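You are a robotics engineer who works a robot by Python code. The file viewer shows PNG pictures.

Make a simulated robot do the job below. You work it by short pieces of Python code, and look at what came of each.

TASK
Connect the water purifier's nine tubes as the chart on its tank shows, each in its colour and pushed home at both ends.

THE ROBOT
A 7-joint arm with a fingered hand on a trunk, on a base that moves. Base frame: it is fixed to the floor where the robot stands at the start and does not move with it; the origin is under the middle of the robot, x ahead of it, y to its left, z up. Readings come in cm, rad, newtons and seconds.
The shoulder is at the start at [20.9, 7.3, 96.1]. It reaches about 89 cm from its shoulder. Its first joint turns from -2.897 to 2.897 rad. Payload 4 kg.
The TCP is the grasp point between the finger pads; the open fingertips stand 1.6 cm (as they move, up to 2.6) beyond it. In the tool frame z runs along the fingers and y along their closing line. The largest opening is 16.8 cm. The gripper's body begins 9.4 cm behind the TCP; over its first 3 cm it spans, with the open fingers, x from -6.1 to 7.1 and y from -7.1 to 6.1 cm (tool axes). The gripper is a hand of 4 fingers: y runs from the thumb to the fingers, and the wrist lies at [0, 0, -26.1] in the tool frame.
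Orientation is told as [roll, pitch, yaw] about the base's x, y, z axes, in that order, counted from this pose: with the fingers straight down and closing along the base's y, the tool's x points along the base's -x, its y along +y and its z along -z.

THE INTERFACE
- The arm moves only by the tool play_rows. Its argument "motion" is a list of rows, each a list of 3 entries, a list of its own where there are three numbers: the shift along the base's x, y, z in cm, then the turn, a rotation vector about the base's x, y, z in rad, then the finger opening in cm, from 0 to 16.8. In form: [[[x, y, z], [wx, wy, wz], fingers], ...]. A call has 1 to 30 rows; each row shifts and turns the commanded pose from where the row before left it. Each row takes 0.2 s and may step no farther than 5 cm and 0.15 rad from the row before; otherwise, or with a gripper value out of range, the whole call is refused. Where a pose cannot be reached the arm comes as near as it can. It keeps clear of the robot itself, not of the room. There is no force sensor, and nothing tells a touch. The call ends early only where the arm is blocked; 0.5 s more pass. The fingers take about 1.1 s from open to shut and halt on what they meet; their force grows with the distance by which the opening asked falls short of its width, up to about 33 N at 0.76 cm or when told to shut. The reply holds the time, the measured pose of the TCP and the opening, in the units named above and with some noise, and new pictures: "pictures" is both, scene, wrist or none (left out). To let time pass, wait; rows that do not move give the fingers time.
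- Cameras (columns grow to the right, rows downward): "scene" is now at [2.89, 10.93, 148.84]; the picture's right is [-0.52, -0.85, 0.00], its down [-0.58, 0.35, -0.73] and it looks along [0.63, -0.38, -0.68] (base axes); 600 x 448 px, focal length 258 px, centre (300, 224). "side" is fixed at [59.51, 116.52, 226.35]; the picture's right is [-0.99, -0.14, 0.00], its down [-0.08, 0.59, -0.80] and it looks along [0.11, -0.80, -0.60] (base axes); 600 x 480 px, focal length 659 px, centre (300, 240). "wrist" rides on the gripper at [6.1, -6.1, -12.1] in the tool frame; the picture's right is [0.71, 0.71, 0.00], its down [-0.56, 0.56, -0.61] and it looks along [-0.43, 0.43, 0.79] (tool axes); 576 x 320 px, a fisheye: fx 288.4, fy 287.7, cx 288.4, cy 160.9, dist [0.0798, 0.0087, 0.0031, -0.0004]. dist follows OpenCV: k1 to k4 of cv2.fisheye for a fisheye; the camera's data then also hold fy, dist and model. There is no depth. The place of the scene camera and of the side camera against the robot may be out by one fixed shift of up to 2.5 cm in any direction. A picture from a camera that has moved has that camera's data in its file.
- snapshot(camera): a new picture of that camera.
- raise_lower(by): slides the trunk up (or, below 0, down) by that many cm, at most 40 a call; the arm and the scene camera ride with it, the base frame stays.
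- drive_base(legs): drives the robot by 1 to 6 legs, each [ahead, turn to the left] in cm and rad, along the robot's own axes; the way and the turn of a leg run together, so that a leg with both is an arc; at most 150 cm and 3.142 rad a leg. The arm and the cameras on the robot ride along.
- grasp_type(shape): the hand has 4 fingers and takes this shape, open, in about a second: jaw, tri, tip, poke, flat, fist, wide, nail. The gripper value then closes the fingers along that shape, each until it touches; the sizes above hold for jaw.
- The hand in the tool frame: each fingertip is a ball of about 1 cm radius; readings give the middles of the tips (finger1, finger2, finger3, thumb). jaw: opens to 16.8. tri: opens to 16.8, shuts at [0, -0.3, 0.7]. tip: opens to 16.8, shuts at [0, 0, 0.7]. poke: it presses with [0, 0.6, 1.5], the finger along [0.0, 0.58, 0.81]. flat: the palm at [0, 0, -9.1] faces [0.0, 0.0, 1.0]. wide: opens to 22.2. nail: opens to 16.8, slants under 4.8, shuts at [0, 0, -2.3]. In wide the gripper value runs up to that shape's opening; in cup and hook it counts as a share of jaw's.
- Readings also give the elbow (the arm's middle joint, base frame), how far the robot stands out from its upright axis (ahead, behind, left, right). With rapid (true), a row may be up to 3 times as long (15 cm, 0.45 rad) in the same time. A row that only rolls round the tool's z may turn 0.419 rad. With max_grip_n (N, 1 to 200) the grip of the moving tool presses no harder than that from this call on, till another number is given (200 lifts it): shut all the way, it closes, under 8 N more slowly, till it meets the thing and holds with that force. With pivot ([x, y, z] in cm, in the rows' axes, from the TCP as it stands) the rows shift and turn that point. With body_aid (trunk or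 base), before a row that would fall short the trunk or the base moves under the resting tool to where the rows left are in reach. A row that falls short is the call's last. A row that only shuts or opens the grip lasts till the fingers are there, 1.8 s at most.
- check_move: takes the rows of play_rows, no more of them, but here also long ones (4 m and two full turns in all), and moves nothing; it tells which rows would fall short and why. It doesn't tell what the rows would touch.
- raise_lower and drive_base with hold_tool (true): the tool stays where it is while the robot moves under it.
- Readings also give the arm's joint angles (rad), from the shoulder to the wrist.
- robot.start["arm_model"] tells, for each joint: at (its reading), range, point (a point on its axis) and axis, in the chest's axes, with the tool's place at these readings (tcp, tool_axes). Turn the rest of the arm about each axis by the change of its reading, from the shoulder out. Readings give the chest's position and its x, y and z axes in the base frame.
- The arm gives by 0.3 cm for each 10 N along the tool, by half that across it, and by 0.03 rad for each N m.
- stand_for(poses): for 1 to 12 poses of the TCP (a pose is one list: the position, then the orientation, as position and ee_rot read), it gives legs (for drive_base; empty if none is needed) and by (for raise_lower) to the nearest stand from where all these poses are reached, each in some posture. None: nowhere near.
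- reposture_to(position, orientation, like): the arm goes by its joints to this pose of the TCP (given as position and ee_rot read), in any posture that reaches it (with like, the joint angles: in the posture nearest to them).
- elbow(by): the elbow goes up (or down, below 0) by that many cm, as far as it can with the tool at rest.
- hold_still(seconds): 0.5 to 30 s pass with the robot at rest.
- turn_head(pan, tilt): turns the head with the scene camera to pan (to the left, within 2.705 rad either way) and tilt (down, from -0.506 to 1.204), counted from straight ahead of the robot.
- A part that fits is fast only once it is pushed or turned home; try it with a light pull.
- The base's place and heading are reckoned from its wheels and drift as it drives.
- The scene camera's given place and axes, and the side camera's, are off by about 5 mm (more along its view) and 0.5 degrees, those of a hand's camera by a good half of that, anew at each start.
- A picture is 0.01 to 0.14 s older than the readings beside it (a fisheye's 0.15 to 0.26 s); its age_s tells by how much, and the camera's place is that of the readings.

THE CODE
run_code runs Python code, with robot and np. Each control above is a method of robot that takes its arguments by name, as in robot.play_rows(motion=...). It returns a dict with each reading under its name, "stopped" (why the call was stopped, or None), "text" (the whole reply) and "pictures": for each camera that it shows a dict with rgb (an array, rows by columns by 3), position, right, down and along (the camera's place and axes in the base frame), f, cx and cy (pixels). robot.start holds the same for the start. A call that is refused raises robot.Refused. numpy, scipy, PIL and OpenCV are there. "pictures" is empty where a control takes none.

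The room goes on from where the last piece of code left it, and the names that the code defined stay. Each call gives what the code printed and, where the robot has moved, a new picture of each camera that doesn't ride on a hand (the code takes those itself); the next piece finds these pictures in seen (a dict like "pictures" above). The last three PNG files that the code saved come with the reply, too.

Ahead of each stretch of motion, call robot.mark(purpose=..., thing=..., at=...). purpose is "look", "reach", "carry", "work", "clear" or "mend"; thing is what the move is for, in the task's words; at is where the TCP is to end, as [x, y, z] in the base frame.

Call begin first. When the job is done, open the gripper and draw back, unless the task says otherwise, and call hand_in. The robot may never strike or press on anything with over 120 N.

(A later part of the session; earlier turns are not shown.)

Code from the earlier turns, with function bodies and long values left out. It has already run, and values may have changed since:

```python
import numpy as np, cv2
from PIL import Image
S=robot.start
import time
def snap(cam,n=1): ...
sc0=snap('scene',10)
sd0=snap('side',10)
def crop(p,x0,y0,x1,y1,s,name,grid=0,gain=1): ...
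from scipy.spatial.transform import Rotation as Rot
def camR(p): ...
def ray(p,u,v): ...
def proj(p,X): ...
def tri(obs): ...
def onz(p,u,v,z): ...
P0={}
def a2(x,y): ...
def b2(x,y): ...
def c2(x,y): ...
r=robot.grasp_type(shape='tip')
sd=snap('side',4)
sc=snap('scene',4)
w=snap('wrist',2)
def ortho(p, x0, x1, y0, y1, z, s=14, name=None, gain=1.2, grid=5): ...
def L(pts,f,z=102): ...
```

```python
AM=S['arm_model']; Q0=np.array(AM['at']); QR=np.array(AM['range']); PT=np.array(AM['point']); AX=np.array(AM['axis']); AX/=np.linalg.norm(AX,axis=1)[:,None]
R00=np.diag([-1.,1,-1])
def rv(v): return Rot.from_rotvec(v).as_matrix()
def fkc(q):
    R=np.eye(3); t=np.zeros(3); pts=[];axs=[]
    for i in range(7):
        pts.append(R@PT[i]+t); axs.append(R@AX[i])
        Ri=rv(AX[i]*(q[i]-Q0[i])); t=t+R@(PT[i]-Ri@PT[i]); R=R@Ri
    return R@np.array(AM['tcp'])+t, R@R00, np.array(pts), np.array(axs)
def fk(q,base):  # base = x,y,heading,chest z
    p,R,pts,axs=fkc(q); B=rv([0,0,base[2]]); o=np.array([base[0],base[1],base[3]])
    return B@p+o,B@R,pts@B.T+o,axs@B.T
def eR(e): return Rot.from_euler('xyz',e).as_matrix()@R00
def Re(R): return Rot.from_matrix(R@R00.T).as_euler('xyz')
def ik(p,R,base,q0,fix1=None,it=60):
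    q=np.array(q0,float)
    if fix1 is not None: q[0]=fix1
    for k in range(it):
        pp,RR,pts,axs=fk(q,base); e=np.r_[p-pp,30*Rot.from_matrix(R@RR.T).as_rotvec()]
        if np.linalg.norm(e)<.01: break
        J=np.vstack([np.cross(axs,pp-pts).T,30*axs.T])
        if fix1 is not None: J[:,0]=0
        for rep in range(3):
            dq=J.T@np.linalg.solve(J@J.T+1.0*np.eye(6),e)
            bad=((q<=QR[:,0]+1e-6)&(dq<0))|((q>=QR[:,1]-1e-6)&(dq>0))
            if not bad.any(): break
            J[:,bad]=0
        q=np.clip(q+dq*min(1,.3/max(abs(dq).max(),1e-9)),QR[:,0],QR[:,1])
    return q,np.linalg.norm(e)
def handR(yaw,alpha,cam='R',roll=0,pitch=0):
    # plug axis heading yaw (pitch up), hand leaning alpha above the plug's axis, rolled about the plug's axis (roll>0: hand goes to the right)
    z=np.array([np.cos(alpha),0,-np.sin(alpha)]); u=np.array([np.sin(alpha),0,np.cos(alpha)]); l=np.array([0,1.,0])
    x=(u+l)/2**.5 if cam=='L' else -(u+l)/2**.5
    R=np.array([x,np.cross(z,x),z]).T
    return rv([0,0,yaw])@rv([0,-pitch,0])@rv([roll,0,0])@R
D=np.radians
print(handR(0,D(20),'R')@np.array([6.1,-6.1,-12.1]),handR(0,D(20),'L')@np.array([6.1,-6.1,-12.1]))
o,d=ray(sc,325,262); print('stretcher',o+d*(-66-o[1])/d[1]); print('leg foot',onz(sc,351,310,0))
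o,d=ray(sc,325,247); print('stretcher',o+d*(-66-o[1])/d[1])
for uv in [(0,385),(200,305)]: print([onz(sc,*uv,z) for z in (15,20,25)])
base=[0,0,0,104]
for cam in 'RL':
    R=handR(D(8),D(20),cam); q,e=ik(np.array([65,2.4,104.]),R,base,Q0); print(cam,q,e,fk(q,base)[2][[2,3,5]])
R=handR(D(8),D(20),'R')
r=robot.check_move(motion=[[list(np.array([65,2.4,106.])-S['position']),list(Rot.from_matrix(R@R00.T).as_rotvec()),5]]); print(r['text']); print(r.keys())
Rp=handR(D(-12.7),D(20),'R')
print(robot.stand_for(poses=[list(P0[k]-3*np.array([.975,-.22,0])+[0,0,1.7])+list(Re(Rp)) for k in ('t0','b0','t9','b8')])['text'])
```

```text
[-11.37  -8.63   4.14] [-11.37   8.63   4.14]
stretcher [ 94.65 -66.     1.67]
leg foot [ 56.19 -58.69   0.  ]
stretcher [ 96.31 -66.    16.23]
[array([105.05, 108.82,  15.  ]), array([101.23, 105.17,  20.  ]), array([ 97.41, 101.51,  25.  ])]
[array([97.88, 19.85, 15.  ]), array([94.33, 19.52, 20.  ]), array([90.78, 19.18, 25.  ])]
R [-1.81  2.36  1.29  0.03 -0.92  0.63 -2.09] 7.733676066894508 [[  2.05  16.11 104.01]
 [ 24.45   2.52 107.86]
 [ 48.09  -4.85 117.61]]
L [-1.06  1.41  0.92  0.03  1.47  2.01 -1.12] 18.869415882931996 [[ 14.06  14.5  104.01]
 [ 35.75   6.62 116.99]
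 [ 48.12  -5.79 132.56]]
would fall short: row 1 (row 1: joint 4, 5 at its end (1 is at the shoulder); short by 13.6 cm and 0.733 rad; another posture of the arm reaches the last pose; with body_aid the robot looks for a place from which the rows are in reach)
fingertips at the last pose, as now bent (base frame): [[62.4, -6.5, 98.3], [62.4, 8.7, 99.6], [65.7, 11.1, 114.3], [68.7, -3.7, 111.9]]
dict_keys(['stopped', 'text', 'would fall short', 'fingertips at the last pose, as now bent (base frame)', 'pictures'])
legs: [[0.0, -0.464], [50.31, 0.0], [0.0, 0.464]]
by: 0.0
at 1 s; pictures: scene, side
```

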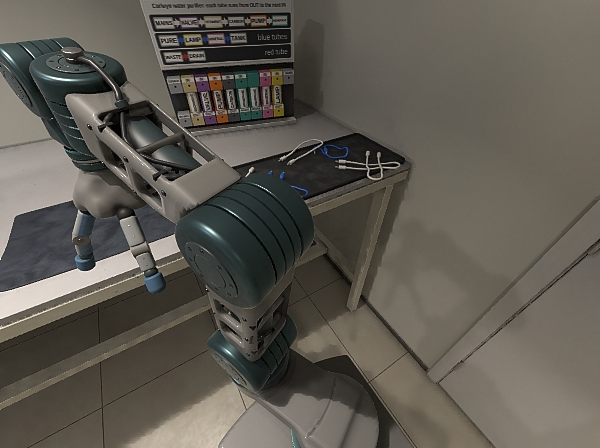

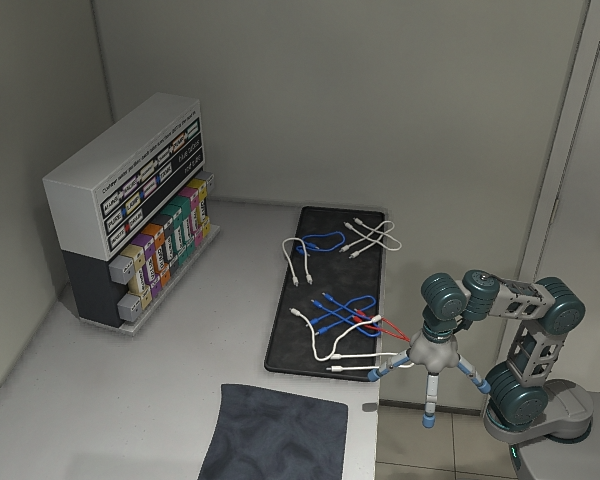

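```python
def ik1(p,R,base,q1,extra=False):
    # elbow-up solution with joint 1 given
    B=rv([0,0,base[2]]); o=np.array([base[0],base[1],base[3]])
    W=B.T@(p-26.08*R[:,2]-o); s=np.array([6+16.6*np.cos(-q1),16.6*np.sin(-q1),0]); v=W-s
    hd=np.arctan2(v[1],v[0]); q2=(-q1-hd+np.pi)%(2*np.pi)-np.pi; dist=np.clip(np.linalg.norm(v),23,54.5); el=np.arctan2(v[2],np.hypot(v[0],v[1]))
    bend=np.pi-np.arccos((26.47**2+28.87**2-dist**2)/(2*26.47*28.87)); a=np.arccos((26.47**2+dist**2-28.87**2)/(2*26.47*dist))
    q3=np.pi/2-el-a-0.136; q4=bend+.261
    best=None
    for q7 in (-2,0,2):
        q,e=ik(p,R,base,np.clip([q1,q2,q3,q4,0,0,q7],QR[:,0],QR[:,1]),fix1=q1,it=40)
        if best is None or e<best[1]: best=(q,e)
        if e<.05: break
    return best
R=handR(D(8),D(20),'R')
for q1 in (-1.5,-1,-.5,0,.5,1,1.5):
    for cam in 'RL':
        q,e=ik1(np.array([65,2.4,104.]),handR(D(8),D(20),cam),[0,0,0,104],q1); print(cam,q,round(e,2))
nn=np.array([.975,-.22,0])
for k in ('t0','b0','t4','t9'):
    p=P0[k]-3*nn+[0,0,1.7]
    for b in ([22,-10,0,110],[26,-10,0,110],[30,-10,0,110]):
        c=np.array([b[0]+6,b[1]]); W=p-26*Rp[:,2]; q1=-np.arctan2(*(W[:2]-c)[::-1])
        q,e=ik1(p,Rp,b,q1)
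        prel=p-[b[0],b[1],b[3]-104]
        rr=robot.stand_for(poses=[list(prel)+list(Re(Rp))])
        print(k,b,q,round(e,2),rr['text'].replace('\n',' '))
```

```text
R [-1.5   2.11  0.42  1.8  -0.7  -0.15 -2.79] 0.0
L [-1.5   2.11  0.42  1.8  -0.7  -0.15  0.35] 0.0
R [-1.    1.71  0.18  2.18 -0.8  -0.2  -2.93] 0.0
L [-1.    1.71  0.18  2.18 -0.8  -0.2   0.21] 0.0
R [-0.5   1.16 -0.09  2.51 -0.77 -0.27 -2.95] 0.0
L [-0.5   1.16 -0.09  2.51 -0.77 -0.27  0.19] 0.0
R [ 0.    0.18 -0.29  2.57 -0.32 -0.29 -2.58] 1.95
L [ 0.    0.18 -0.29  2.57 -0.32 -0.29  0.56] 1.96
R [ 0.5  -0.94 -0.18  2.54  0.31 -0.41 -2.13] 0.0
L [ 0.5  -0.94 -0.18  2.54  0.31 -0.41  1.01] 0.01
R [ 1.   -1.58  0.1   2.24  0.44 -0.35 -2.04] 0.01
L [ 1.   -1.58  0.1   2.24  0.44 -0.35  1.1 ] 0.0
R [ 1.5  -2.    0.35  1.88  0.36 -0.27 -2.13] 0.0
L [ 1.5  -2.    0.35  1.88  0.36 -0.27  1.01] 0.0
t0 [22, -10, 0, 110] [-0.17 -0.07  0.84  0.63  0.49  0.45 -2.41] 0.0 legs: [[15.0, 0.0]] by: 0.0
t0 [26, -10, 0, 110] [-0.18 -0.08  0.57  1.09  0.47  0.28 -2.32] 0.0 legs: [[7.5, 0.0]] by: 0.0
t0 [30, -10, 0, 110] [-0.2  -0.08  0.39  1.36  0.48  0.19 -2.27] 0.0 legs: [] by: 0.0
b0 [22, -10, 0, 110] [-0.17 -0.06  0.82  1.11  0.43  0.02 -2.2 ] 0.0 legs: [[7.5, 0.0]] by: 0.0
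b0 [26, -10, 0, 110] [-0.19 -0.07  0.66  1.41  0.45 -0.09 -2.14] 0.0 legs: [] by: 0.0
b0 [30, -10, 0, 110] [-0.2  -0.08  0.52  1.64  0.48 -0.17 -2.08] 0.01 legs: [] by: 0.0
t4 [22, -10, 0, 110] [ 0.13 -0.02  0.49  1.21  0.1   0.22 -2.34] 0.0 legs: [[7.5, 0.0]] by: 0.0
t4 [26, -10, 0, 110] [ 0.14 -0.02  0.32  1.46  0.09  0.14 -2.34] 0.0 legs: [[7.5, 0.0]] by: 0.0
t4 [30, -10, 0, 110] [ 0.15 -0.02  0.16  1.67  0.08  0.09 -2.33] 0.0 legs: [] by: 0.0
t9 [22, -10, 0, 110] [ 0.53  0.06  0.66  0.95 -0.36  0.32 -2.37] 0.0 legs: [[0.0, -0.464], [16.77, 0.0], [0.0, 0.464]] by: 0.0
t9 [26, -10, 0, 110] [ 0.57  0.07  0.49  1.22 -0.4   0.22 -2.41] 0.0 legs: [[0.0, -0.464], [16.77, 0.0], [0.0, 0.464]] by: 0.0
t9 [30, -10, 0, 110] [ 0.6   0.08  0.35  1.43 -0.44  0.16 -2.45] 0.0 legs: [[0.0, -0.785], [10.61, 0.0], [0.0, 0.785]] by: 0.0
at 1 s; pictures: scene, side
```

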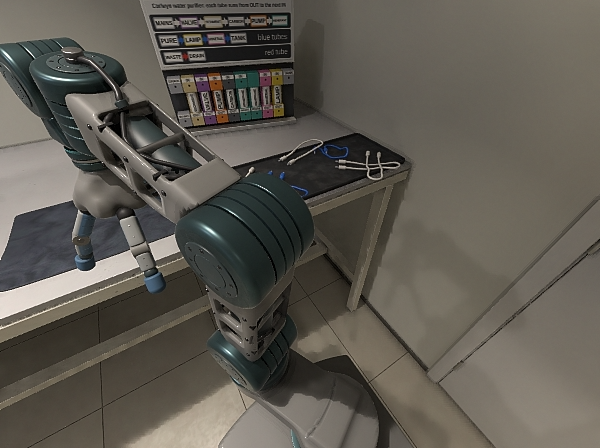

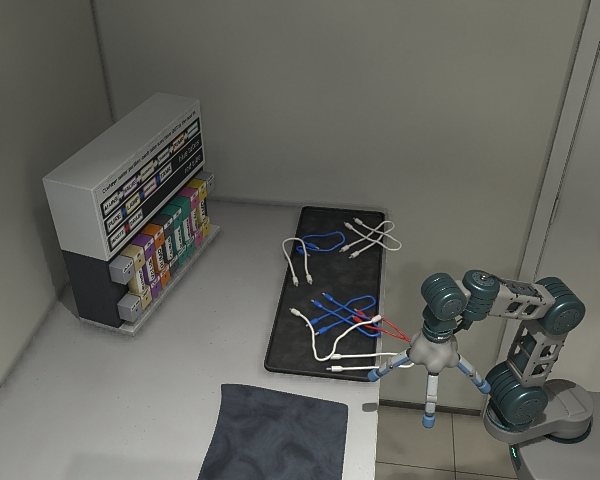

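```python
st=robot.hold_still if False else None
p=np.array(r0p:=S['position']); tips=np.array([[11.98,-0.01,-0.93],[0.07,9.26,0.71],[-12.01,-0.04,-0.91],[-0.02,-9.35,0.7]])@R00.T+p
print(tips); print('side',proj(sd,tips)); print('scene',proj(sc,tips)); print('wrist',proj(w,tips))
def draw(p,X,box,s,name,gain=1.3,rad=None,col=(255,0,0)):
    crop(p,*box,s,name,10 if s>=4 else 20,gain); im=np.array(Image.open(name))
    for i,x in enumerate(np.atleast_2d(X)):
        u=(proj(p,x)+.5-box[:2])*s
        if not np.all(np.abs(u)<1e4): continue
        cv2.drawMarker(im,(int(u[0]),int(u[1])),col,0,7,1)
        if rad: cv2.circle(im,(int(u[0]),int(u[1])),int(np.atleast_1d(rad)[i%len(np.atleast_1d(rad))]*p['f']/np.linalg.norm(x-p['position'])*s),col,1)
    Image.fromarray(im).save(name)
draw(sd,tips,(355,355,505,440),8,'a.png',rad=1); draw(sc,tips,(60,235,180,305),8,'b.png',rad=1); draw(w,tips,(0,0,576,320),2,'c.png',rad=1)
def rows_between(p0,R0,p1,R1,n,g):
    return [[list((p1-p0)/n),list(Rot.from_matrix(R1@R0.T).as_rotvec()/n),g]]*n
for k in ('t0','b0','t4','t9'):
  for b in ([22,-10,0,110],[24,-10,0,110]):
    pp=P0[k]-3*nn+[0,0,1.7]-[b[0],b[1],b[3]-104]
    mid=np.array([70,0,110.])
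    rr=robot.check_move(motion=rows_between(p,R00,mid,Rp,10,5)+rows_between(mid,Rp,pp,Rp,15,5)); print(k,b,rr['text'][:300])
```

```text
[[ 30.82  17.1  114.75]
 [ 42.73  26.37 113.11]
 [ 54.81  17.07 114.73]
 [ 42.82   7.76 113.12]]
side [[494.28 394.59]
 [438.78 428.26]
 [382.72 382.9 ]
 [435.86 362.3 ]]
scene [[166.69 297.85]
 [ 98.2  274.7 ]
 [144.15 209.61]
 [207.8  233.65]]
wrist [[501.08  -4.82]
 [381.66 221.6 ]
 [168.68 254.92]
 [138.8   25.05]]
t0 [22, -10, 0, 110] would fall short: row 5, 6, 7, 8, 9, 10, 21, 22, 23, 24, 25 (row 5: joint 5, 6 at its end (1 is at the shoulder); short by 0.9 cm and 0.07 rad; another posture of the arm reaches the last pose; with body_aid the robot looks for a place from which the rows are in reach)
fingertips at the last pose, a
t0 [24, -10, 0, 110] would fall short: row 5, 6, 7, 8, 9, 10, 21, 22, 23, 24, 25 (row 5: joint 5, 6 at its end (1 is at the shoulder); short by 0.9 cm and 0.07 rad; another posture of the arm reaches the last pose; with body_aid the robot looks for a place from which the rows are in reach)
fingertips at the last pose, a
b0 [22, -10, 0, 110] would fall short: row 5, 6, 7, 8, 9, 10, 21, 22, 23, 24, 25 (row 5: joint 5, 6 at its end (1 is at the shoulder); short by 0.9 cm and 0.07 rad; another posture of the arm reaches the last pose; with body_aid the robot looks for a place from which the rows are in reach)
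fingertips at the last pose, a
b0 [24, -10, 0, 110] would fall short: row 5, 6, 7, 8, 9, 10, 21, 22, 23, 24, 25 (row 5: joint 5, 6 at its end (1 is at the shoulder); short by 0.9 cm and 0.07 rad; another posture of the arm reaches the last pose; with body_aid the robot looks for a place from which the rows are in reach)
fingertips at the last pose, a
t4 [22, -10, 0, 110] would fall short: row 5, 6, 7, 8, 9, 10, 25 (row 5: joint 5, 6 at its end (1 is at the shoulder); short by 0.9 cm and 0.07 rad; another posture of the arm reaches the last pose; with body_aid the robot looks for a place from which the rows are in reach)
fingertips at the last pose, as now bent (base
t4 [24, -10, 0, 110] would fall short: row 5, 6, 7, 8, 9, 10 (row 5: joint 5, 6 at its end (1 is at the shoulder); short by 0.9 cm and 0.07 rad; another posture of the arm reaches the last pose; with body_aid the robot looks for a place from which the rows are in reach)
fingertips at the last pose, as now bent (base fra
t9 [22, -10, 0, 110] would fall short: row 5, 6, 7, 8, 9, 10 (row 5: joint 5, 6 at its end (1 is at the shoulder); short by 0.9 cm and 0.07 rad; another posture of the arm reaches the last pose; with body_aid the robot looks for a place from which the rows are in reach)
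fingertips at the last pose, as now bent (base fra
t9 [24, -10, 0, 110] would fall short: row 5, 6, 7, 8, 9, 10 (row 5: joint 5, 6 at its end (1 is at the shoulder); short by 0.9 cm and 0.07 rad; another posture of the arm reaches the last pose; with body_aid the robot looks for a place from which the rows are in reach)
fingertips at the last pose, as now bent (base fra
at 1 s; pictures: scene, side, a.png, b.png, c.png
```

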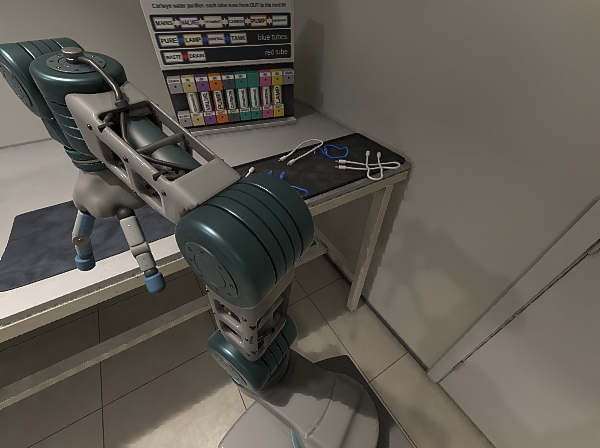

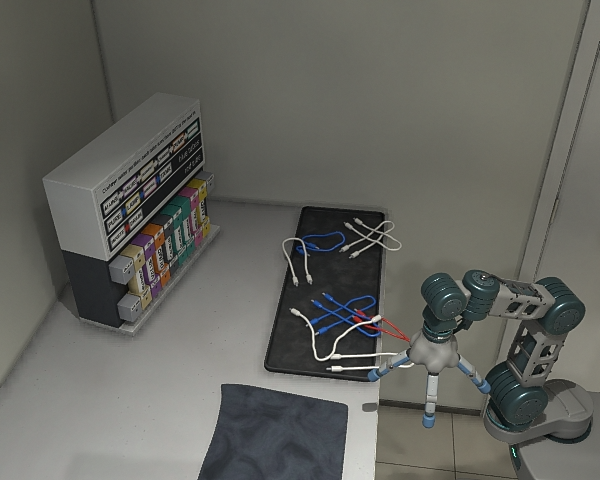

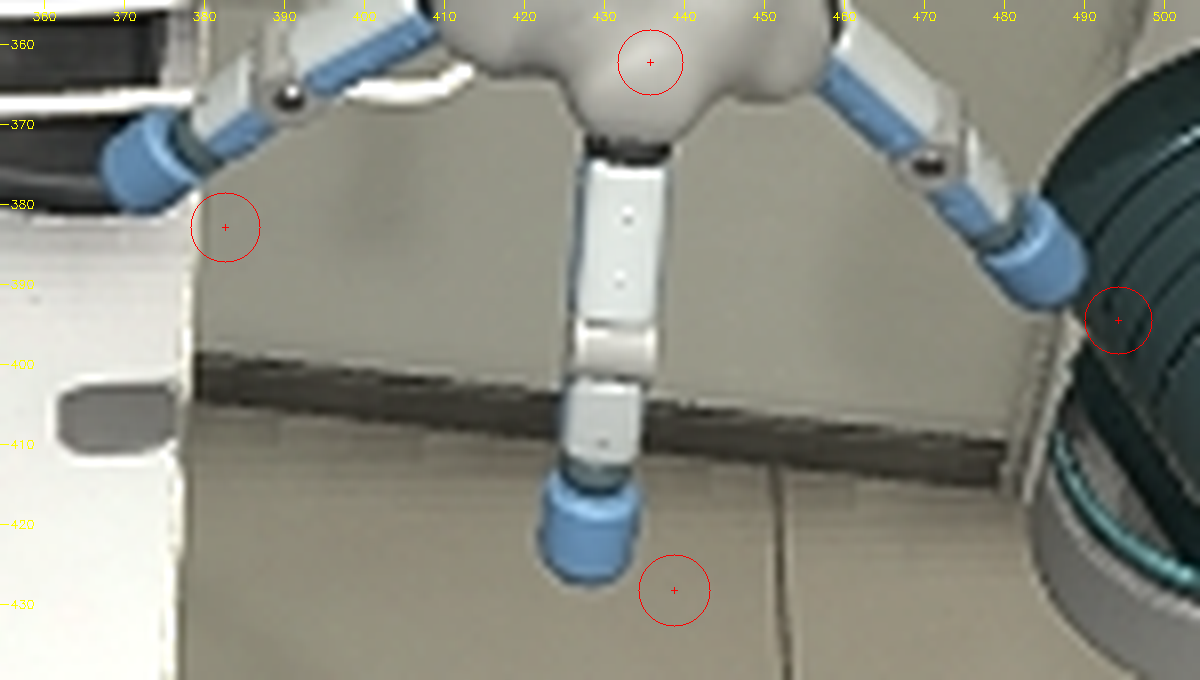

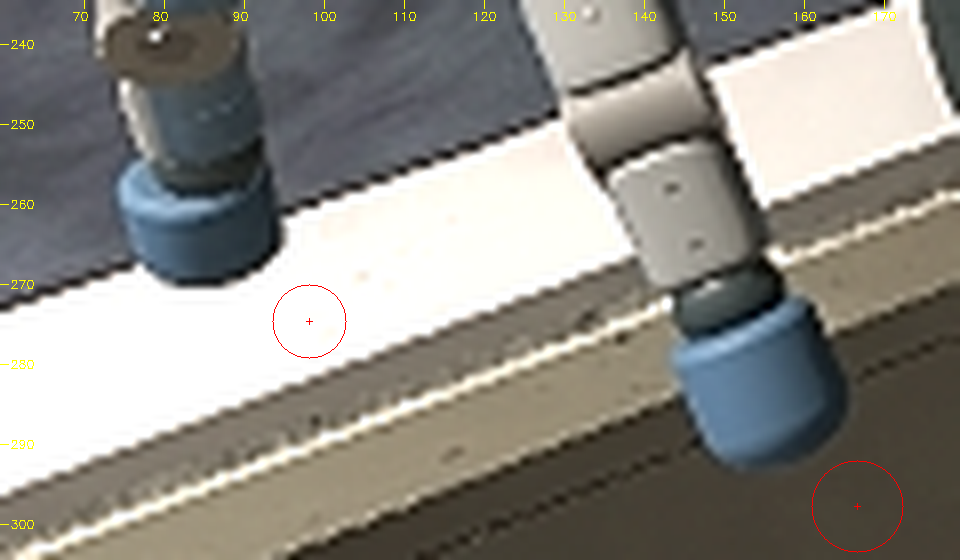

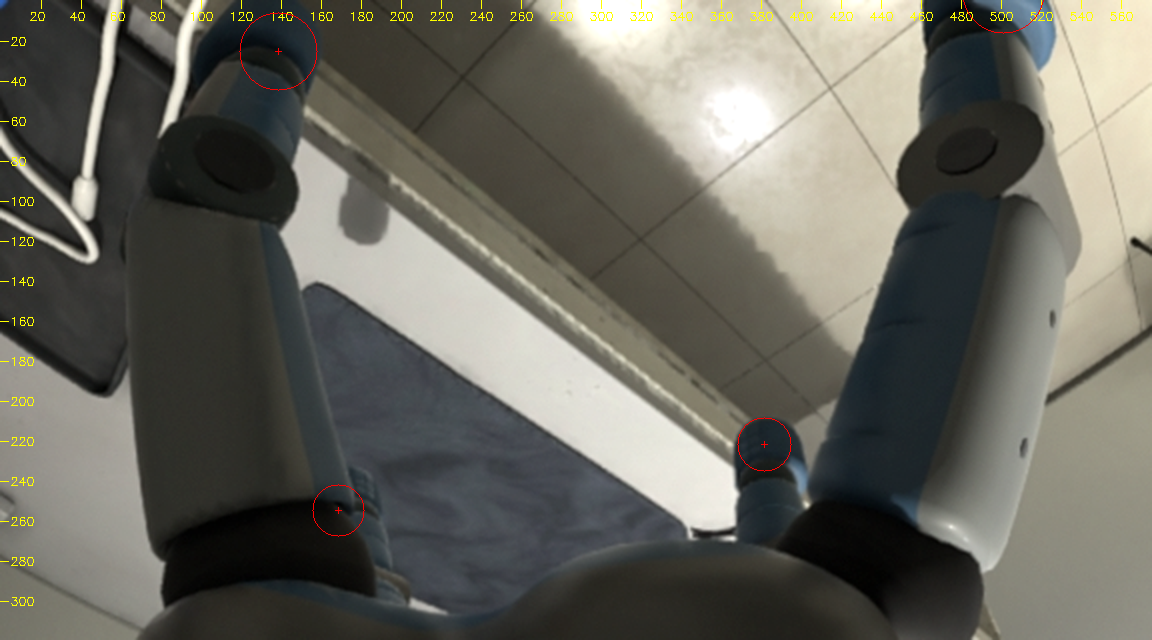

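```python
print(tri([(sd,355+590/8-.5,355+530/8-.5),(sc,60+198/8-.5,235+215/8-.5)]),tips[1])
print(tri([(sd,355+1038/8-.5,355+258/8-.5),(sc,60+760/8-.5,235+385/8-.5)]),tips[0])
w=snap('wrist',8)
crop(w,350,195,420,275,12,'a.png',10,2.5); crop(w,70,0,190,120,8,'b.png',10,3)
w0=S['pictures']['wrist']; crop(w0,160,195,230,305,9,'c.png',10,3)
```

```text
(array([ 44.92,  27.05, 115.44]), [0.45, 0.45]) [ 42.73  26.37 113.11]
(array([ 33.07,  17.52, 116.88]), [0.42, 0.42]) [ 30.82  17.1  114.75]
at 1 s; pictures: a.png, b.png, c.png
```

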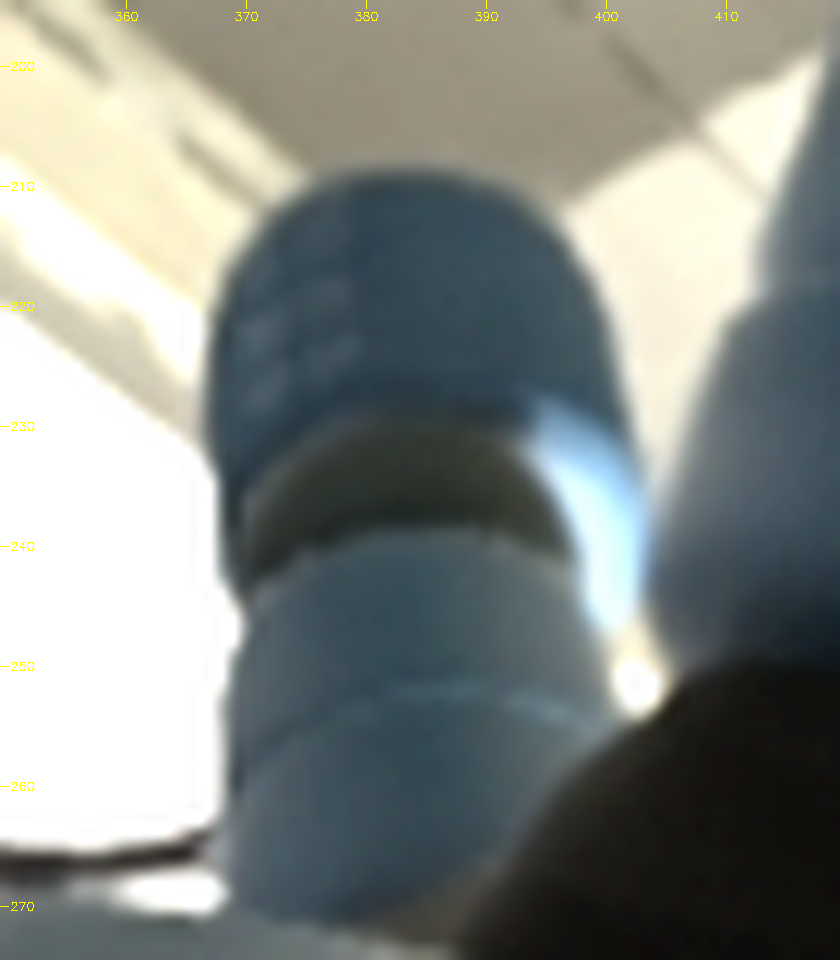

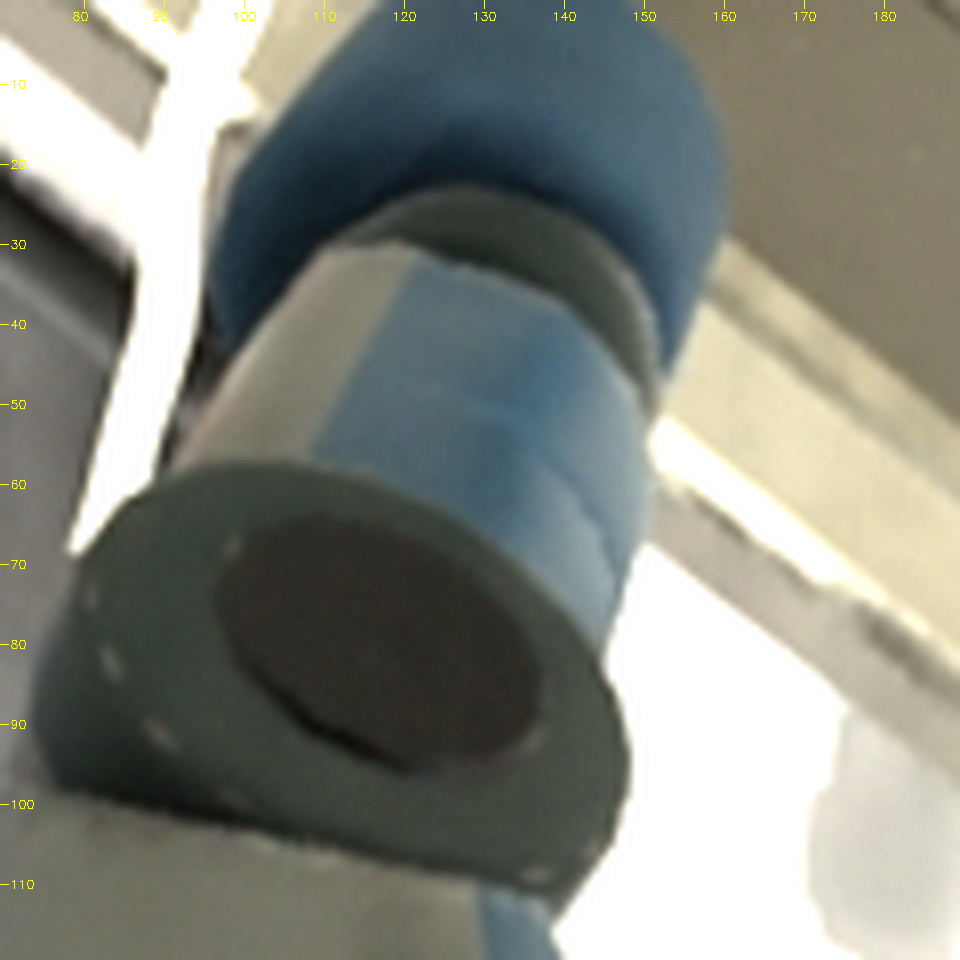

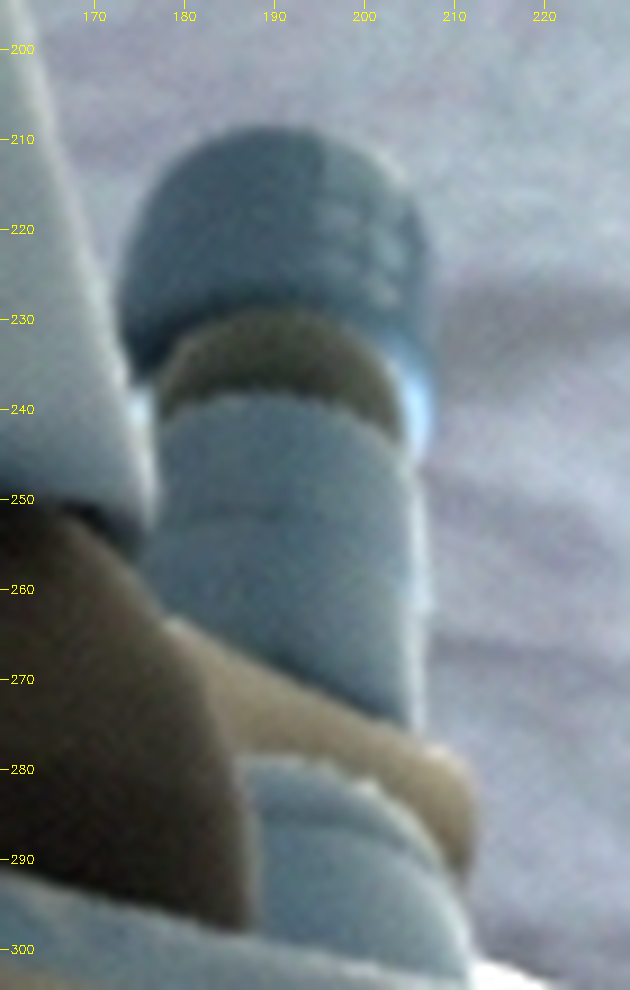

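```python
SH=np.array([2.2,.55,2.0])
def fixc(p): q=dict(p); q['position']=np.array(p['position'])-SH; return q
sdc=fixc(sd)
pts=fk(Q0,[0,0,0,104])[2]; print(pts)
for z in (88,90,92,94,96):
    o,d=ray(sdc,483.5,425); X=np.array([20.9,7.3,z]); print(z,proj(sdc,X),np.linalg.norm(np.cross(X-o,d)))
print('J3',proj(sdc,pts[2]),'J4',proj(sdc,pts[3]),'J5',proj(sdc,pts[4]),'J6',proj(sdc,pts[5]))
def o2w(px,py): return np.array([95-py/16-SH[0],10-px/16-SH[1],100.])
PL={'w5a':((120,468),(114,425)),'w5b':((186,455),(181,412)),'w4a':((427,253),(448,225)),'w4b':((435,610),(465,630)),'bl3a':((380,343),(347,313)),'bl3b':((330,385),(300,357)),
'bl2a':((491,347),(515,313)),'bl2b':((545,388),(571,357)),'ra':((415,528),(440,500)),'rb':((458,540),(483,510)),'w1a':((646,222),(603,234)),'w1b':((666,284),(625,296)),
'bl1a':((865,220),(838,262)),'bl1b':((925,265),(903,302)),'w2a':((925,435),(889,407)),'w2b':((882,485),(846,458)),'w3a':((1117,435),(1150,408)),'w3b':((1165,482),(1195,456))}
PLG={}
for k,(a,b) in PL.items():
    A=o2w(*a);B=o2w(*b); PLG[k]=(A,np.arctan2(*(B-A)[1::-1])); print(k,A,round(np.degrees(PLG[k][1])))
PORT={k:v-SH for k,v in P0.items()}
def feas(p,R,base,q1s=np.arange(-2.4,2.41,.3)):
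    out=[]
    for q1 in q1s:
        B=rv([0,0,base[2]]); W=B.T@(p-26.08*R[:,2]-[base[0],base[1],base[3]]); s=np.array([6+16.6*np.cos(-q1),16.6*np.sin(-q1),0])
        if not 22<np.linalg.norm(W-s)<55.4: continue
        q,e=ik1(p,R,base,q1)
        if e<.05: out.append((round(min(np.minimum(q-QR[:,0],QR[:,1]-q)[[0,1,2,4,5]].min(),q[3]-.3,QR[3,1]-q[3]),2),round(q1,2),q))
    return sorted(out,key=lambda t:-t[0])
t=time.time()
for by in (-8,-16,-24,-32):
    b=[21,by,0,110]; s=''
    for k in ('w5a','w4a','bl3a','bl2a','ra','w1a','bl1a','w2a','w3a'):
        A,y=PLG[k]; f=feas(A+[0,0,2],handR(y,D(20),'L'),b); s+=f' {k}:{f[0][:2] if f else None}'.replace('np.float64','')
    for k in ('t0','b0','t1','t2','t5','t9','b8'):
        f=feas(PORT[k]-2.5*nn+[0,0,2],handR(D(-12.7),D(20),'L'),b,np.arange(-.9,.91,.15)); s+=f' {k}:{f[0][:2] if f else None}'.replace('np.float64','')
    print(by,s)
print(time.time()-t)
```

```text
[[  6.    -0.01  88.03]
 [ 20.89   7.33  96.03]
 [ 20.89   7.33 104.01]
 [ 17.82   5.95 130.27]
 [ 36.01  14.1  138.22]
 [ 42.69  17.09 139.79]
 [ 42.69  17.09 132.79]]
88 [504.95 435.2 ] 5.540131569861502
90 [506.45 430.1 ] 5.514814400473824
92 [507.97 424.94] 5.785699152979769
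94 [509.52 419.69] 6.31478172724348
96 [511.09 414.37] 7.044120853128902
J3 [517.67 392.33] J4 [556.2  305.99] J5 [477.37 295.17] J6 [444.62 296.08]
w5a [ 63.55   1.95 100.  ] 8
w5b [ 64.36  -2.17 100.  ] 7
w4a [ 76.99 -17.24 100.  ] -37
w4b [ 54.67 -17.74 100.  ] -124
bl3a [ 71.36 -14.3  100.  ] 48
bl3b [ 68.74 -11.18 100.  ] 47
bl2a [ 71.11 -21.24 100.  ] -35
bl2b [ 68.55 -24.61 100.  ] -40
ra [ 59.8  -16.49 100.  ] -42
rb [ 59.05 -19.18 100.  ] -40
w1a [ 78.92 -30.93 100.  ] 106
w1b [ 75.05 -32.17 100.  ] 106
bl1a [ 79.05 -44.61 100.  ] 147
bl1b [ 76.24 -48.36 100.  ] 149
w2a [ 65.61 -48.36 100.  ] 52
w2b [ 62.49 -45.67 100.  ] 53
w3a [ 65.61 -60.36 100.  ] -51
w3b [ 62.67 -63.36 100.  ] -49
-8  w5a:None w4a:((0.37), (-1.5)) bl3a:((0.34), (2.1)) bl2a:((0.21), (-1.5)) ra:((0.06), (-2.1)) w1a:None bl1a:None w2a:None w3a:((0.63), (2.1)) t0:((0.61), (-0.15)) b0:((0.93), (-0.15)) t1:((0.77), (-0.15)) t2:((0.88), (0.0)) t5:((0.99), (0.3)) t9:((0.63), (0.6)) b8:((1.06), (0.45))
-16  w5a:((0.09), (-2.4)) w4a:((0.53), (-1.8)) bl3a:((0.48), (2.1)) bl2a:((0.27), (-1.8)) ra:((0.22), (-2.4)) w1a:None bl1a:None w2a:None w3a:((0.44), (2.1)) t0:((0.33), (-0.3)) b0:((0.78), (-0.3)) t1:((0.65), (-0.3)) t2:((0.83), (-0.15)) t5:((1.09), (0.15)) t9:((0.98), (0.45)) b8:((1.12), (0.9))
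-24  w5a:((0.19), (-2.4)) w4a:((0.55), (-2.1)) bl3a:((0.45), (1.8)) bl2a:((0.46), (-2.1)) ra:((0.28), (-2.4)) w1a:None bl1a:None w2a:None w3a:((0.25), (-0.6)) t0:None b0:((0.44), (-0.45)) t1:((0.31), (-0.45)) t2:((0.68), (-0.3)) t5:((1.11), (0.0)) t9:((1.13), (0.6)) b8:((1.12), (-0.45))
-32  w5a:((0.39), (-2.4)) w4a:((0.42), (-2.1)) bl3a:((0.37), (1.5)) bl2a:((0.44), (-2.4)) ra:((0.2), (-2.1)) w1a:None bl1a:None w2a:((0.13), (1.5)) w3a:((0.15), (-1.2)) t0:None b0:None t1:None t2:((0.27), (-0.45)) t5:((1.05), (-0.15)) t9:((1.13), (-0.3)) b8:((1.07), (-0.75))
13.367599725723267
at 1 s; pictures: none, as the robot has not moved
```

```python
rs=[robot.snapshot(camera='wrist') for i in range(6)]
print(rs[0].keys())
with np.printoptions(precision=4):
    for x in rs: p_=x['pictures']['wrist']; print(p_['position'],p_['along'],p_['right'],p_['age_s'])
    p_=rs[0]['pictures']['wrist']; print('cam in tool',R00.T@(p_['position']-S['position']),R00.T@camR(p_))
UT=np.array([1,-1,0])/2**.5   # 'up' of the grip in the tool frame (camera on top)
LT=np.cross(UT,[0,0,1.])
def handR(yaw,alpha,cam='T',roll=0,pitch=0):
    z=np.array([np.cos(alpha),0,-np.sin(alpha)]); u=np.array([np.sin(alpha),0,np.cos(alpha)]); l=np.array([0,1.,0])
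    x={'L':(u+l),'R':-(u+l),'T':(u-l)}[cam]/2**.5
    return rv([0,0,yaw])@rv([0,-pitch,0])@rv([roll,0,0])@np.array([x,np.cross(z,x),z]).T
print(handR(0,D(20))@np.array([6.1,-6.1,-12.1]),handR(0,D(20))@LT)
def ztip(r): return -8.65+np.sqrt(10.25**2-(r-5.2)**2)
def pinch(g): r=g/2+.9; return -r/2**.5*UT+np.array([0,0,ztip(r)])
def smooth_rows(Ps,Rs,Gs,vmax=4.0,wmax=.135,ease=True,nmin=1):
    # dense poses -> rows, evenly timed with ease in/out
    Ps=np.array(Ps,float); RR=Rot.from_matrix(np.array(Rs)); Gs=np.array(Gs,float)
    ds=np.maximum(np.maximum(np.linalg.norm(np.diff(Ps,axis=0),axis=1)/vmax,(RR[1:]*RR[:-1].inv()).magnitude()/wmax),np.maximum(abs(np.diff(Gs))/3,1e-6))
    s=np.r_[0,np.cumsum(ds)]; T=s[-1]
    n=max(nmin,int(np.ceil(T+(1.0 if ease and T>2 else 0)-1e-9)))
    wts=np.ones(n)
    if ease and n>3: wts[0]=wts[-1]=.5
    t=np.r_[0,np.cumsum(wts)]/wts.sum()*T; t[-1]=T
    from scipy.spatial.transform import Slerp
    P=np.array([np.interp(t,s,Ps[:,i]) for i in range(3)]).T; Rr=Slerp(s,RR)(np.clip(t,0,T)); G=np.interp(t,s,Gs)
    return [[[float(x) for x in P[i+1]-P[i]],[float(x) for x in (Rr[i+1]*Rr[i].inv()).as_rotvec()],float(np.clip(G[i+1],0,16.8))] for i in range(n)]
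def jpath(q0,q1,base,n=40):
    out=[fk(q0+(q1-q0)*t,base) for t in np.linspace(0,1,n)]
    return np.array([o[0] for o in out]),np.array([o[1] for o in out]),out
base=[0.02,.11,0,104]
A,yw=PLG['w5a']; Rg=handR(yw,D(20)); ppre=A+[-2,-.3,6]-Rg@pinch(5.7)
for q1 in (-1.2,-1,-.8): print(ik1(ppre,Rg,base,q1), ik1(ppre+[2,.3,-6],Rg,base,q1))
qt=ik1(ppre,Rg,base,-1.)[0]
Ps,Rs,out=jpath(Q0,qt,base); print(Ps[::4])
rows=smooth_rows(Ps,Rs,np.linspace(16.8,5.7,40)); print(len(rows))
print(robot.check_move(motion=rows[:30])['text'])
```

```text
dict_keys(['stopped', 'text', 'taken', 'pictures'])
[ 36.58  10.97 125.78] [ 0.4334  0.4354 -0.7891] [-0.7082  0.706   0.0006] 0.213
[ 36.58  10.97 125.78] [ 0.4334  0.4354 -0.7891] [-0.7082  0.706   0.0006] 0.213
[ 36.58  10.97 125.78] [ 0.4334  0.4354 -0.7891] [-0.7082  0.706   0.0006] 0.213
[ 36.58  10.97 125.78] [ 0.4334  0.4354 -0.7891] [-0.7082  0.706   0.0006] 0.213
[ 36.58  10.97 125.78] [ 0.4334  0.4354 -0.7891] [-0.7082  0.706   0.0006] 0.213
[ 36.58  10.97 125.78] [ 0.4334  0.4354 -0.7891] [-0.7082  0.706   0.0006] 0.213
cam in tool [  6.22  -6.14 -11.96] [[ 0.7082 -0.5573 -0.4334]
 [ 0.706   0.5586  0.4354]
 [-0.0006 -0.6143  0.7891]]
[-8.42  0.   12.24] [ 0.  1. -0.]
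(array([-1.2 ,  2.  ,  0.1 ,  2.07, -0.86, -0.03,  1.88]), np.float64(0.0013799205123516739)) (array([-1.2 ,  1.94,  0.27,  2.1 , -0.83, -0.19,  1.75]), np.float64(0.00010813628129918067))
(array([-1.  ,  1.85, -0.01,  2.21, -0.9 , -0.03,  1.84]), np.float64(0.0008186904361189312)) (array([-1.  ,  1.78,  0.18,  2.25, -0.87, -0.21,  1.69]), np.float64(7.053730882527593e-05))
(array([-0.8 ,  1.68, -0.13,  2.34, -0.93, -0.02,  1.82]), np.float64(0.000594612747318313)) (array([-0.8 ,  1.6 ,  0.07,  2.39, -0.89, -0.22,  1.65]), np.float64(5.941323125729464e-05))
[[ 42.71  17.2  113.71]
 [ 46.98  16.84 111.52]
 [ 50.7   16.19 109.52]
 [ 53.85  15.33 107.76]
 [ 56.45  14.31 106.33]
 [ 58.53  13.11 105.34]
 [ 60.13  11.66 104.91]
 [ 61.25   9.83 105.11]
 [ 61.82   7.46 105.99]
 [ 61.71   4.4  107.51]]
30
every row is in reach
fingertips at the last pose, as now bent (base frame): [[64.2, -6.6, 117.4], [60.4, -5.2, 102.7], [56.2, 9.4, 101.4], [63.0, 8.4, 115.0]]
at 1 s; pictures: scene, side
```

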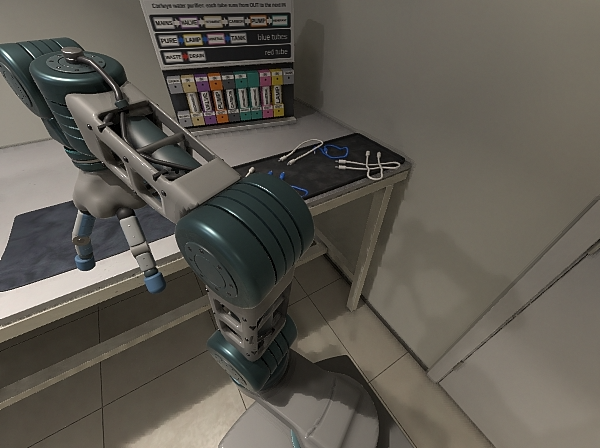

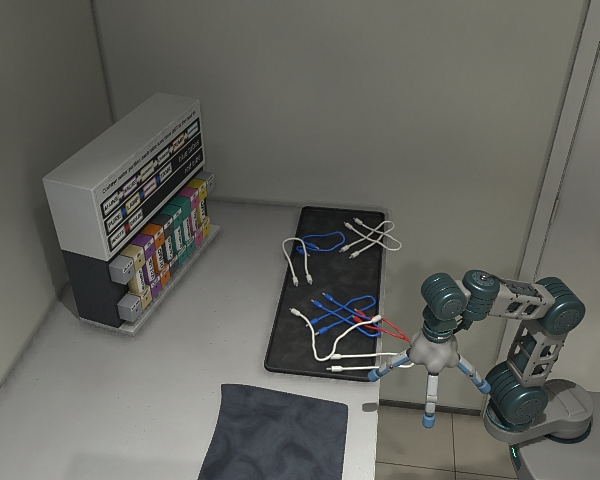

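```python
LOG=[]; ST={}
CT=np.array([6.12,-6.06,-12.06]); CR=R00.T@camR(rs[0]['pictures']['wrist']); u_,_,v_=np.linalg.svd(CR); CR=u_@v_
def upd(r,show=True):
    global ST
    ST=dict(r); LOG.append({k:v for k,v in r.items() if k!='pictures'})
    if show: print('t',r['t'],'p',r['position'],'e',r['ee_rot'],'g',r['gripper_width'],'q',r['joint angles'],'chest',r['chest position'],'STOP' if r['stopped'] else '',r['stopped'] or '')
    return r
def curbase():
    ax=ST['chest axes']; c=ST['chest position']; return [c[0],c[1],np.arctan2(ax[0][1],ax[0][0]),c[2]]
def cur(): return np.array(ST['position']),eR(ST['ee_rot'])
def tipsW(): p,R=cur(); return np.array(ST['fingertips'])@R.T+p
def low_clear(Ps,Rs,Gs):
    m=[]
    for p,R,g in zip(Ps,Rs,Gs):
        r=g/2+.9; T=np.array([[r,0,ztip(r)],[0,r,ztip(r)],[-r,0,ztip(r)],[0,-r,ztip(r)]])@R.T+p; m.append(T[:,2].min())
    return np.array(m)
robot.mark(purpose='reach',thing='white tube',at=[float(x) for x in ppre])
upd(robot.grasp_type(shape='jaw')); upd(robot.raise_lower(by=6))
base=curbase(); print(base,ST['trunk travel left (down, up)'])
qt=ik1(ppre,Rg,base,-1.)[0]; Ps,Rs,out=jpath(np.array(ST['joint angles']),qt,base); tt=np.linspace(0,1,40)
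Ps=Ps+np.outer(1-tt,cur()[0]-Ps[0]); Ps[:,2]+=3*np.sin(np.pi*tt); Gs=np.interp(tt,[0,.5,1],[16.8,5.7,5.7])
rows=smooth_rows(Ps,Rs,Gs,wmax=.145); print(len(rows),low_clear(Ps,Rs,Gs)[::4]); print(robot.check_move(motion=rows[:30])['text'])
```

```text
t 1.8 p [42.8, 17.11, 113.81] e [-0.001, 0.0, 0.0] g 16.81 q [-0.457, 0.037, -0.264, 1.623, 0.0, 1.782, -1.15] chest [0.01, -0.06, 104.01]  
t 3.1 p [42.76, 17.11, 119.73] e [-0.001, 0.0, 0.0] g 16.77 q [-0.459, 0.04, -0.265, 1.627, 0.0, 1.78, -1.152] chest [0.01, -0.03, 110.16]  
[0.01, -0.03, np.float64(0.0), 110.16] [-58.5, 0.5]
28 [118.98 116.02 113.35 110.77 108.81 107.6  106.1  104.77 104.33 104.92]
every row is in reach
fingertips at the last pose, as now bent (base frame): [[64.7, -4.6, 115.1], [60.3, -5.2, 102.7], [58.4, 7.9, 102.6], [62.9, 8.5, 115.0]]
at 3 s; pictures: scene, side
```

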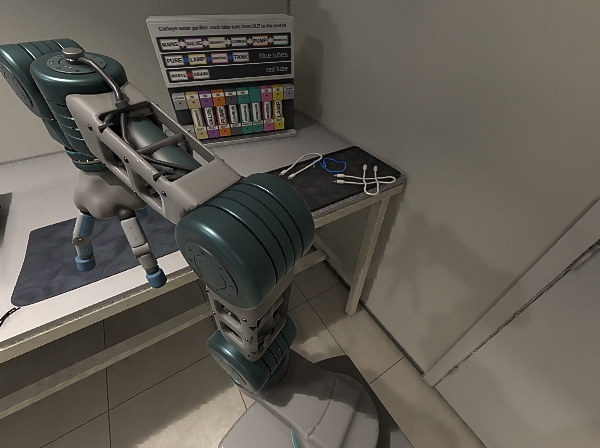

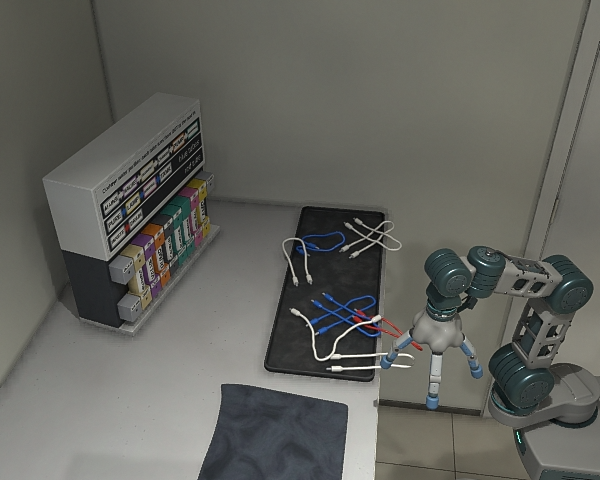

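```python
WP=[]  # wrist pictures with states
def play(rows,show=True,**kw):
    for i in range(0,len(rows),30):
        r=upd(robot.play_rows(motion=rows[i:i+30],**kw),show)
        if r['stopped']: print('STOPPED',r['stopped']); break
    return r
def wsnap(n=3,tag=''):
    time.sleep(.3); p=snap('wrist',n); p['st']={k:v for k,v in ST.items() if k not in('pictures','text')}; p['tag']=tag
    p['Rt']=camR(p)@CR.T; u_,_,v_=np.linalg.svd(p['Rt']); p['Rt']=u_@v_; p['pt']=p['position']-p['Rt']@CT; WP.append(p); return p
r=play(rows); print(r['text'])
w=wsnap(4,'pre w5a'); print('cam-derived',w['pt'],Re(w['Rt']),'target',ppre,Re(Rg),'fk',fk(np.array(ST['joint angles']),curbase())[0])
draw(w,np.vstack([tipsW(),A]),(0,0,576,320),2,'a.png',rad=.9)
sd=snap('side',4); draw(fixc(sd),tipsW(),(290,290,450,410),6,'b.png',rad=.9)
```

```text
t 9.4 p [61.07, 1.66, 109.04] e [-1.102, 0.728, 2.036] g 5.68 q [-0.621, 1.515, -0.058, 2.58, -0.97, -0.199, 1.562] chest [0.07, -0.02, 110.01]  
t: 9.4
position: [61.07, 1.66, 109.04]
ee_rot: [-1.102, 0.728, 2.036]
gripper_width: 5.68
shape: jaw
fingertips: [[3.76, -0.02, 0.71], [0.02, 3.83, 0.76], [-3.84, 0.08, 0.71], [0.0, -3.78, 0.73]]
joint angles: [-0.621, 1.515, -0.058, 2.58, -0.97, -0.199, 1.562]
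elbow: [20.86, 8.12, 136.66]
joints allow a turn about the tool's z of: [1.396, -4.712]
trunk travel left (down, up): [-58.5, 0.5]
robot x, y, heading: [0.02, 0.11, 0.0]
stands out: [64.4, 25.5, 26.7, 26.7]
chest position: [0.07, -0.02, 110.01]
chest axes: [[1.0, 0.0, -0.0001], [0.0, 1.0, 0.0], [0.0001, 0.0, 1.0]]
head pan, tilt: [-0.546, 0.747]
cam-derived [ 61.03   1.52 109.07] [-1.1   0.73  2.03] target [ 61.06   1.58 109.  ] [-1.1   0.73  2.04] fk [ 61.07   1.5  109.06]
at 9 s; pictures: scene, side, a.png, b.png
```

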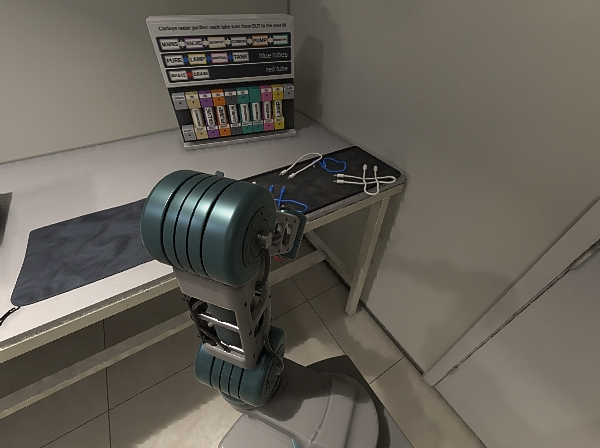

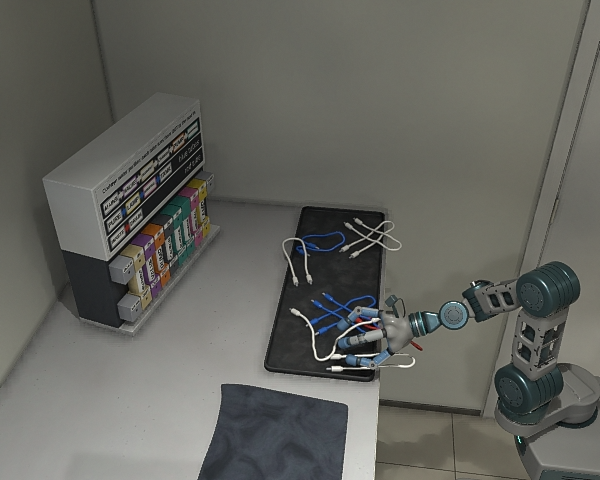

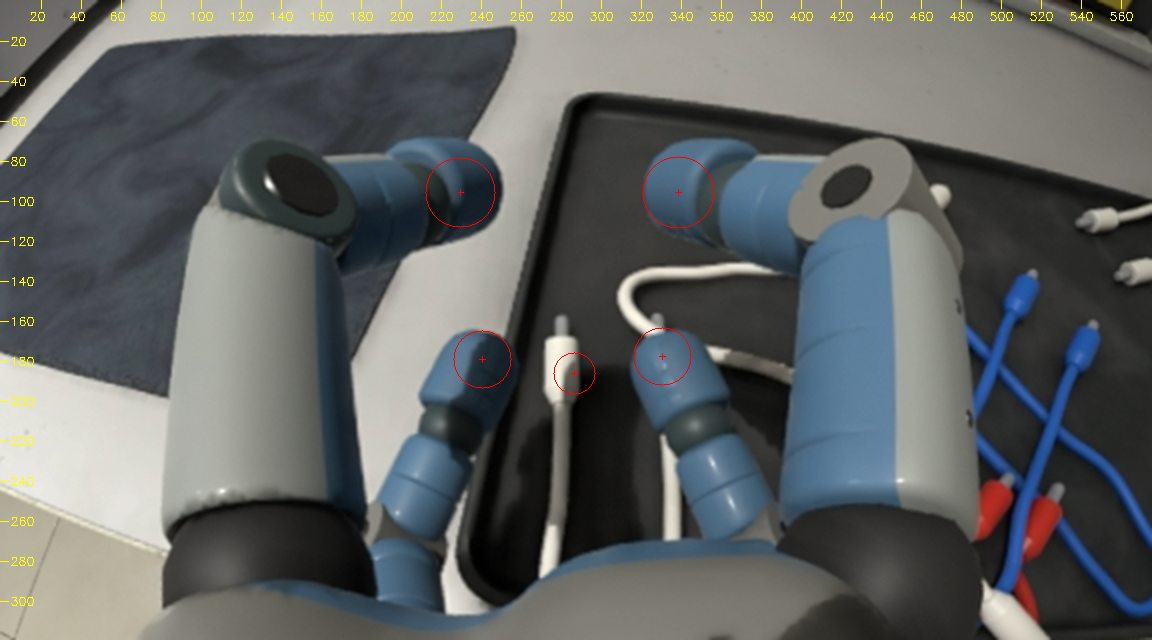

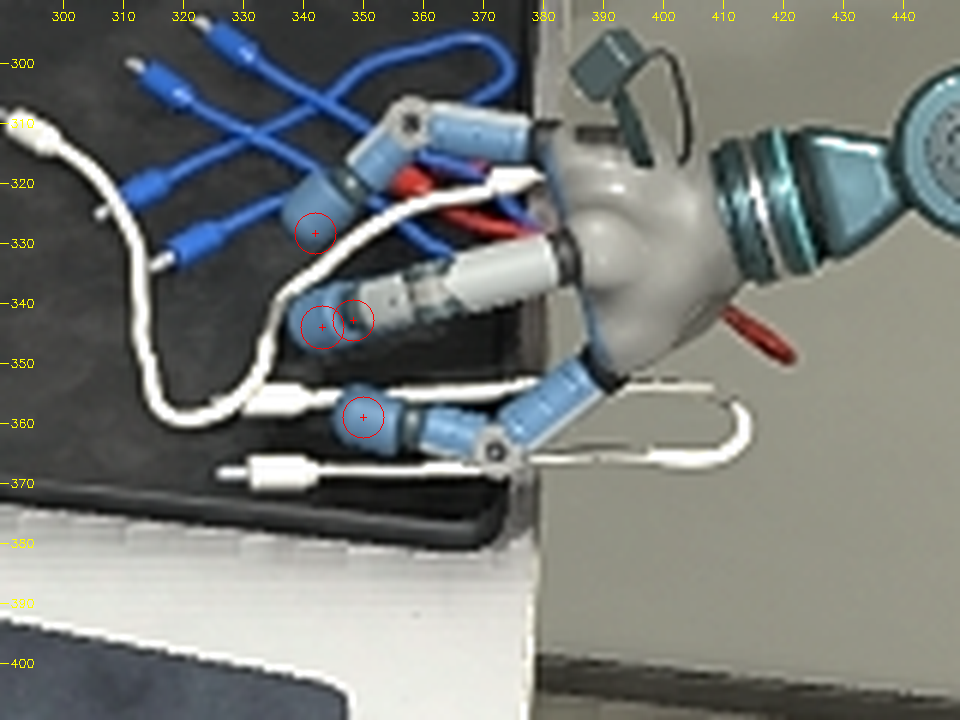

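```python
wt=dict(w); wt['position']=CT; wt['right'],wt['down'],wt['along']=CR.T
def onplane(p,u,v,n,d0):
    o,d=ray(p,u,v); n=np.array(n,float); return o+d*(d0-o@n)/(d@n)
for off in (.9,1.1):
  for lab,(a,b) in {'r3.8':((423,92.5),(150,92)),'r9.3':((457,80),(118,81)),'r12':((484,75.5),None)}.items():
    print(off,lab,onplane(wt,*a,[0,1,0],-off), onplane(wt,*b,[1,0,0],off) if b else '')
p_,R_=w['pt'],w['Rt']; sdt=dict(sd); sdt['position']=R_.T@(sd['position']-SH-p_)
for k in ('right','down','along'): sdt[k]=R_.T@sd[k]
def s6(x,y): return (sdt,290+x/6-.5,290+y/6-.5)
print('f1 knuckle',onplane(*s6(411,122),[0,1,0],-1),'tip',onplane(*s6(315,218),[0,1,0],0),'neck',onplane(*s6(347,183),[0,1,0],0),'base',onplane(*s6(545,139),[0,1,0],0))
print('f3 knuckle',onplane(*s6(495,452),[0,1,0],-1),'tip',onplane(*s6(363,418),[0,1,0],0),'neck',onplane(*s6(412,428),[0,1,0],0),'base',onplane(*s6(610,370),[0,1,0],0))
crop(sd,330,295,420,375,12,'a.png',10,1.1); crop(w,200,140,370,300,6,'b.png',10,1.3)
```

```text
0.9 r3.8 [ 6.63 -0.9  -4.51] [ 0.9  -6.65 -4.52]
0.9 r9.3 [ 7.59 -0.9  -5.04] [ 0.9  -7.54 -5.04]
0.9 r12 [ 8.16 -0.9  -5.6 ] 
1.1 r3.8 [ 6.61 -1.1  -4.81] [ 1.1  -6.63 -4.81]
1.1 r9.3 [ 7.53 -1.1  -5.31] [ 1.1  -7.48 -5.31]
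1.1 r12 [ 8.08 -1.1  -5.85] 
f1 knuckle [ 7.01 -1.   -4.29] tip [4.29 0.   0.66] neck [ 5.33  0.   -0.97] base [ 5.04  0.   -9.23]
f3 knuckle [-6.44 -1.   -4.19] tip [-3.93  0.    0.8 ] neck [-4.78  0.   -1.04] base [-4.43  0.   -9.35]
at 9 s; pictures: a.png, b.png
```

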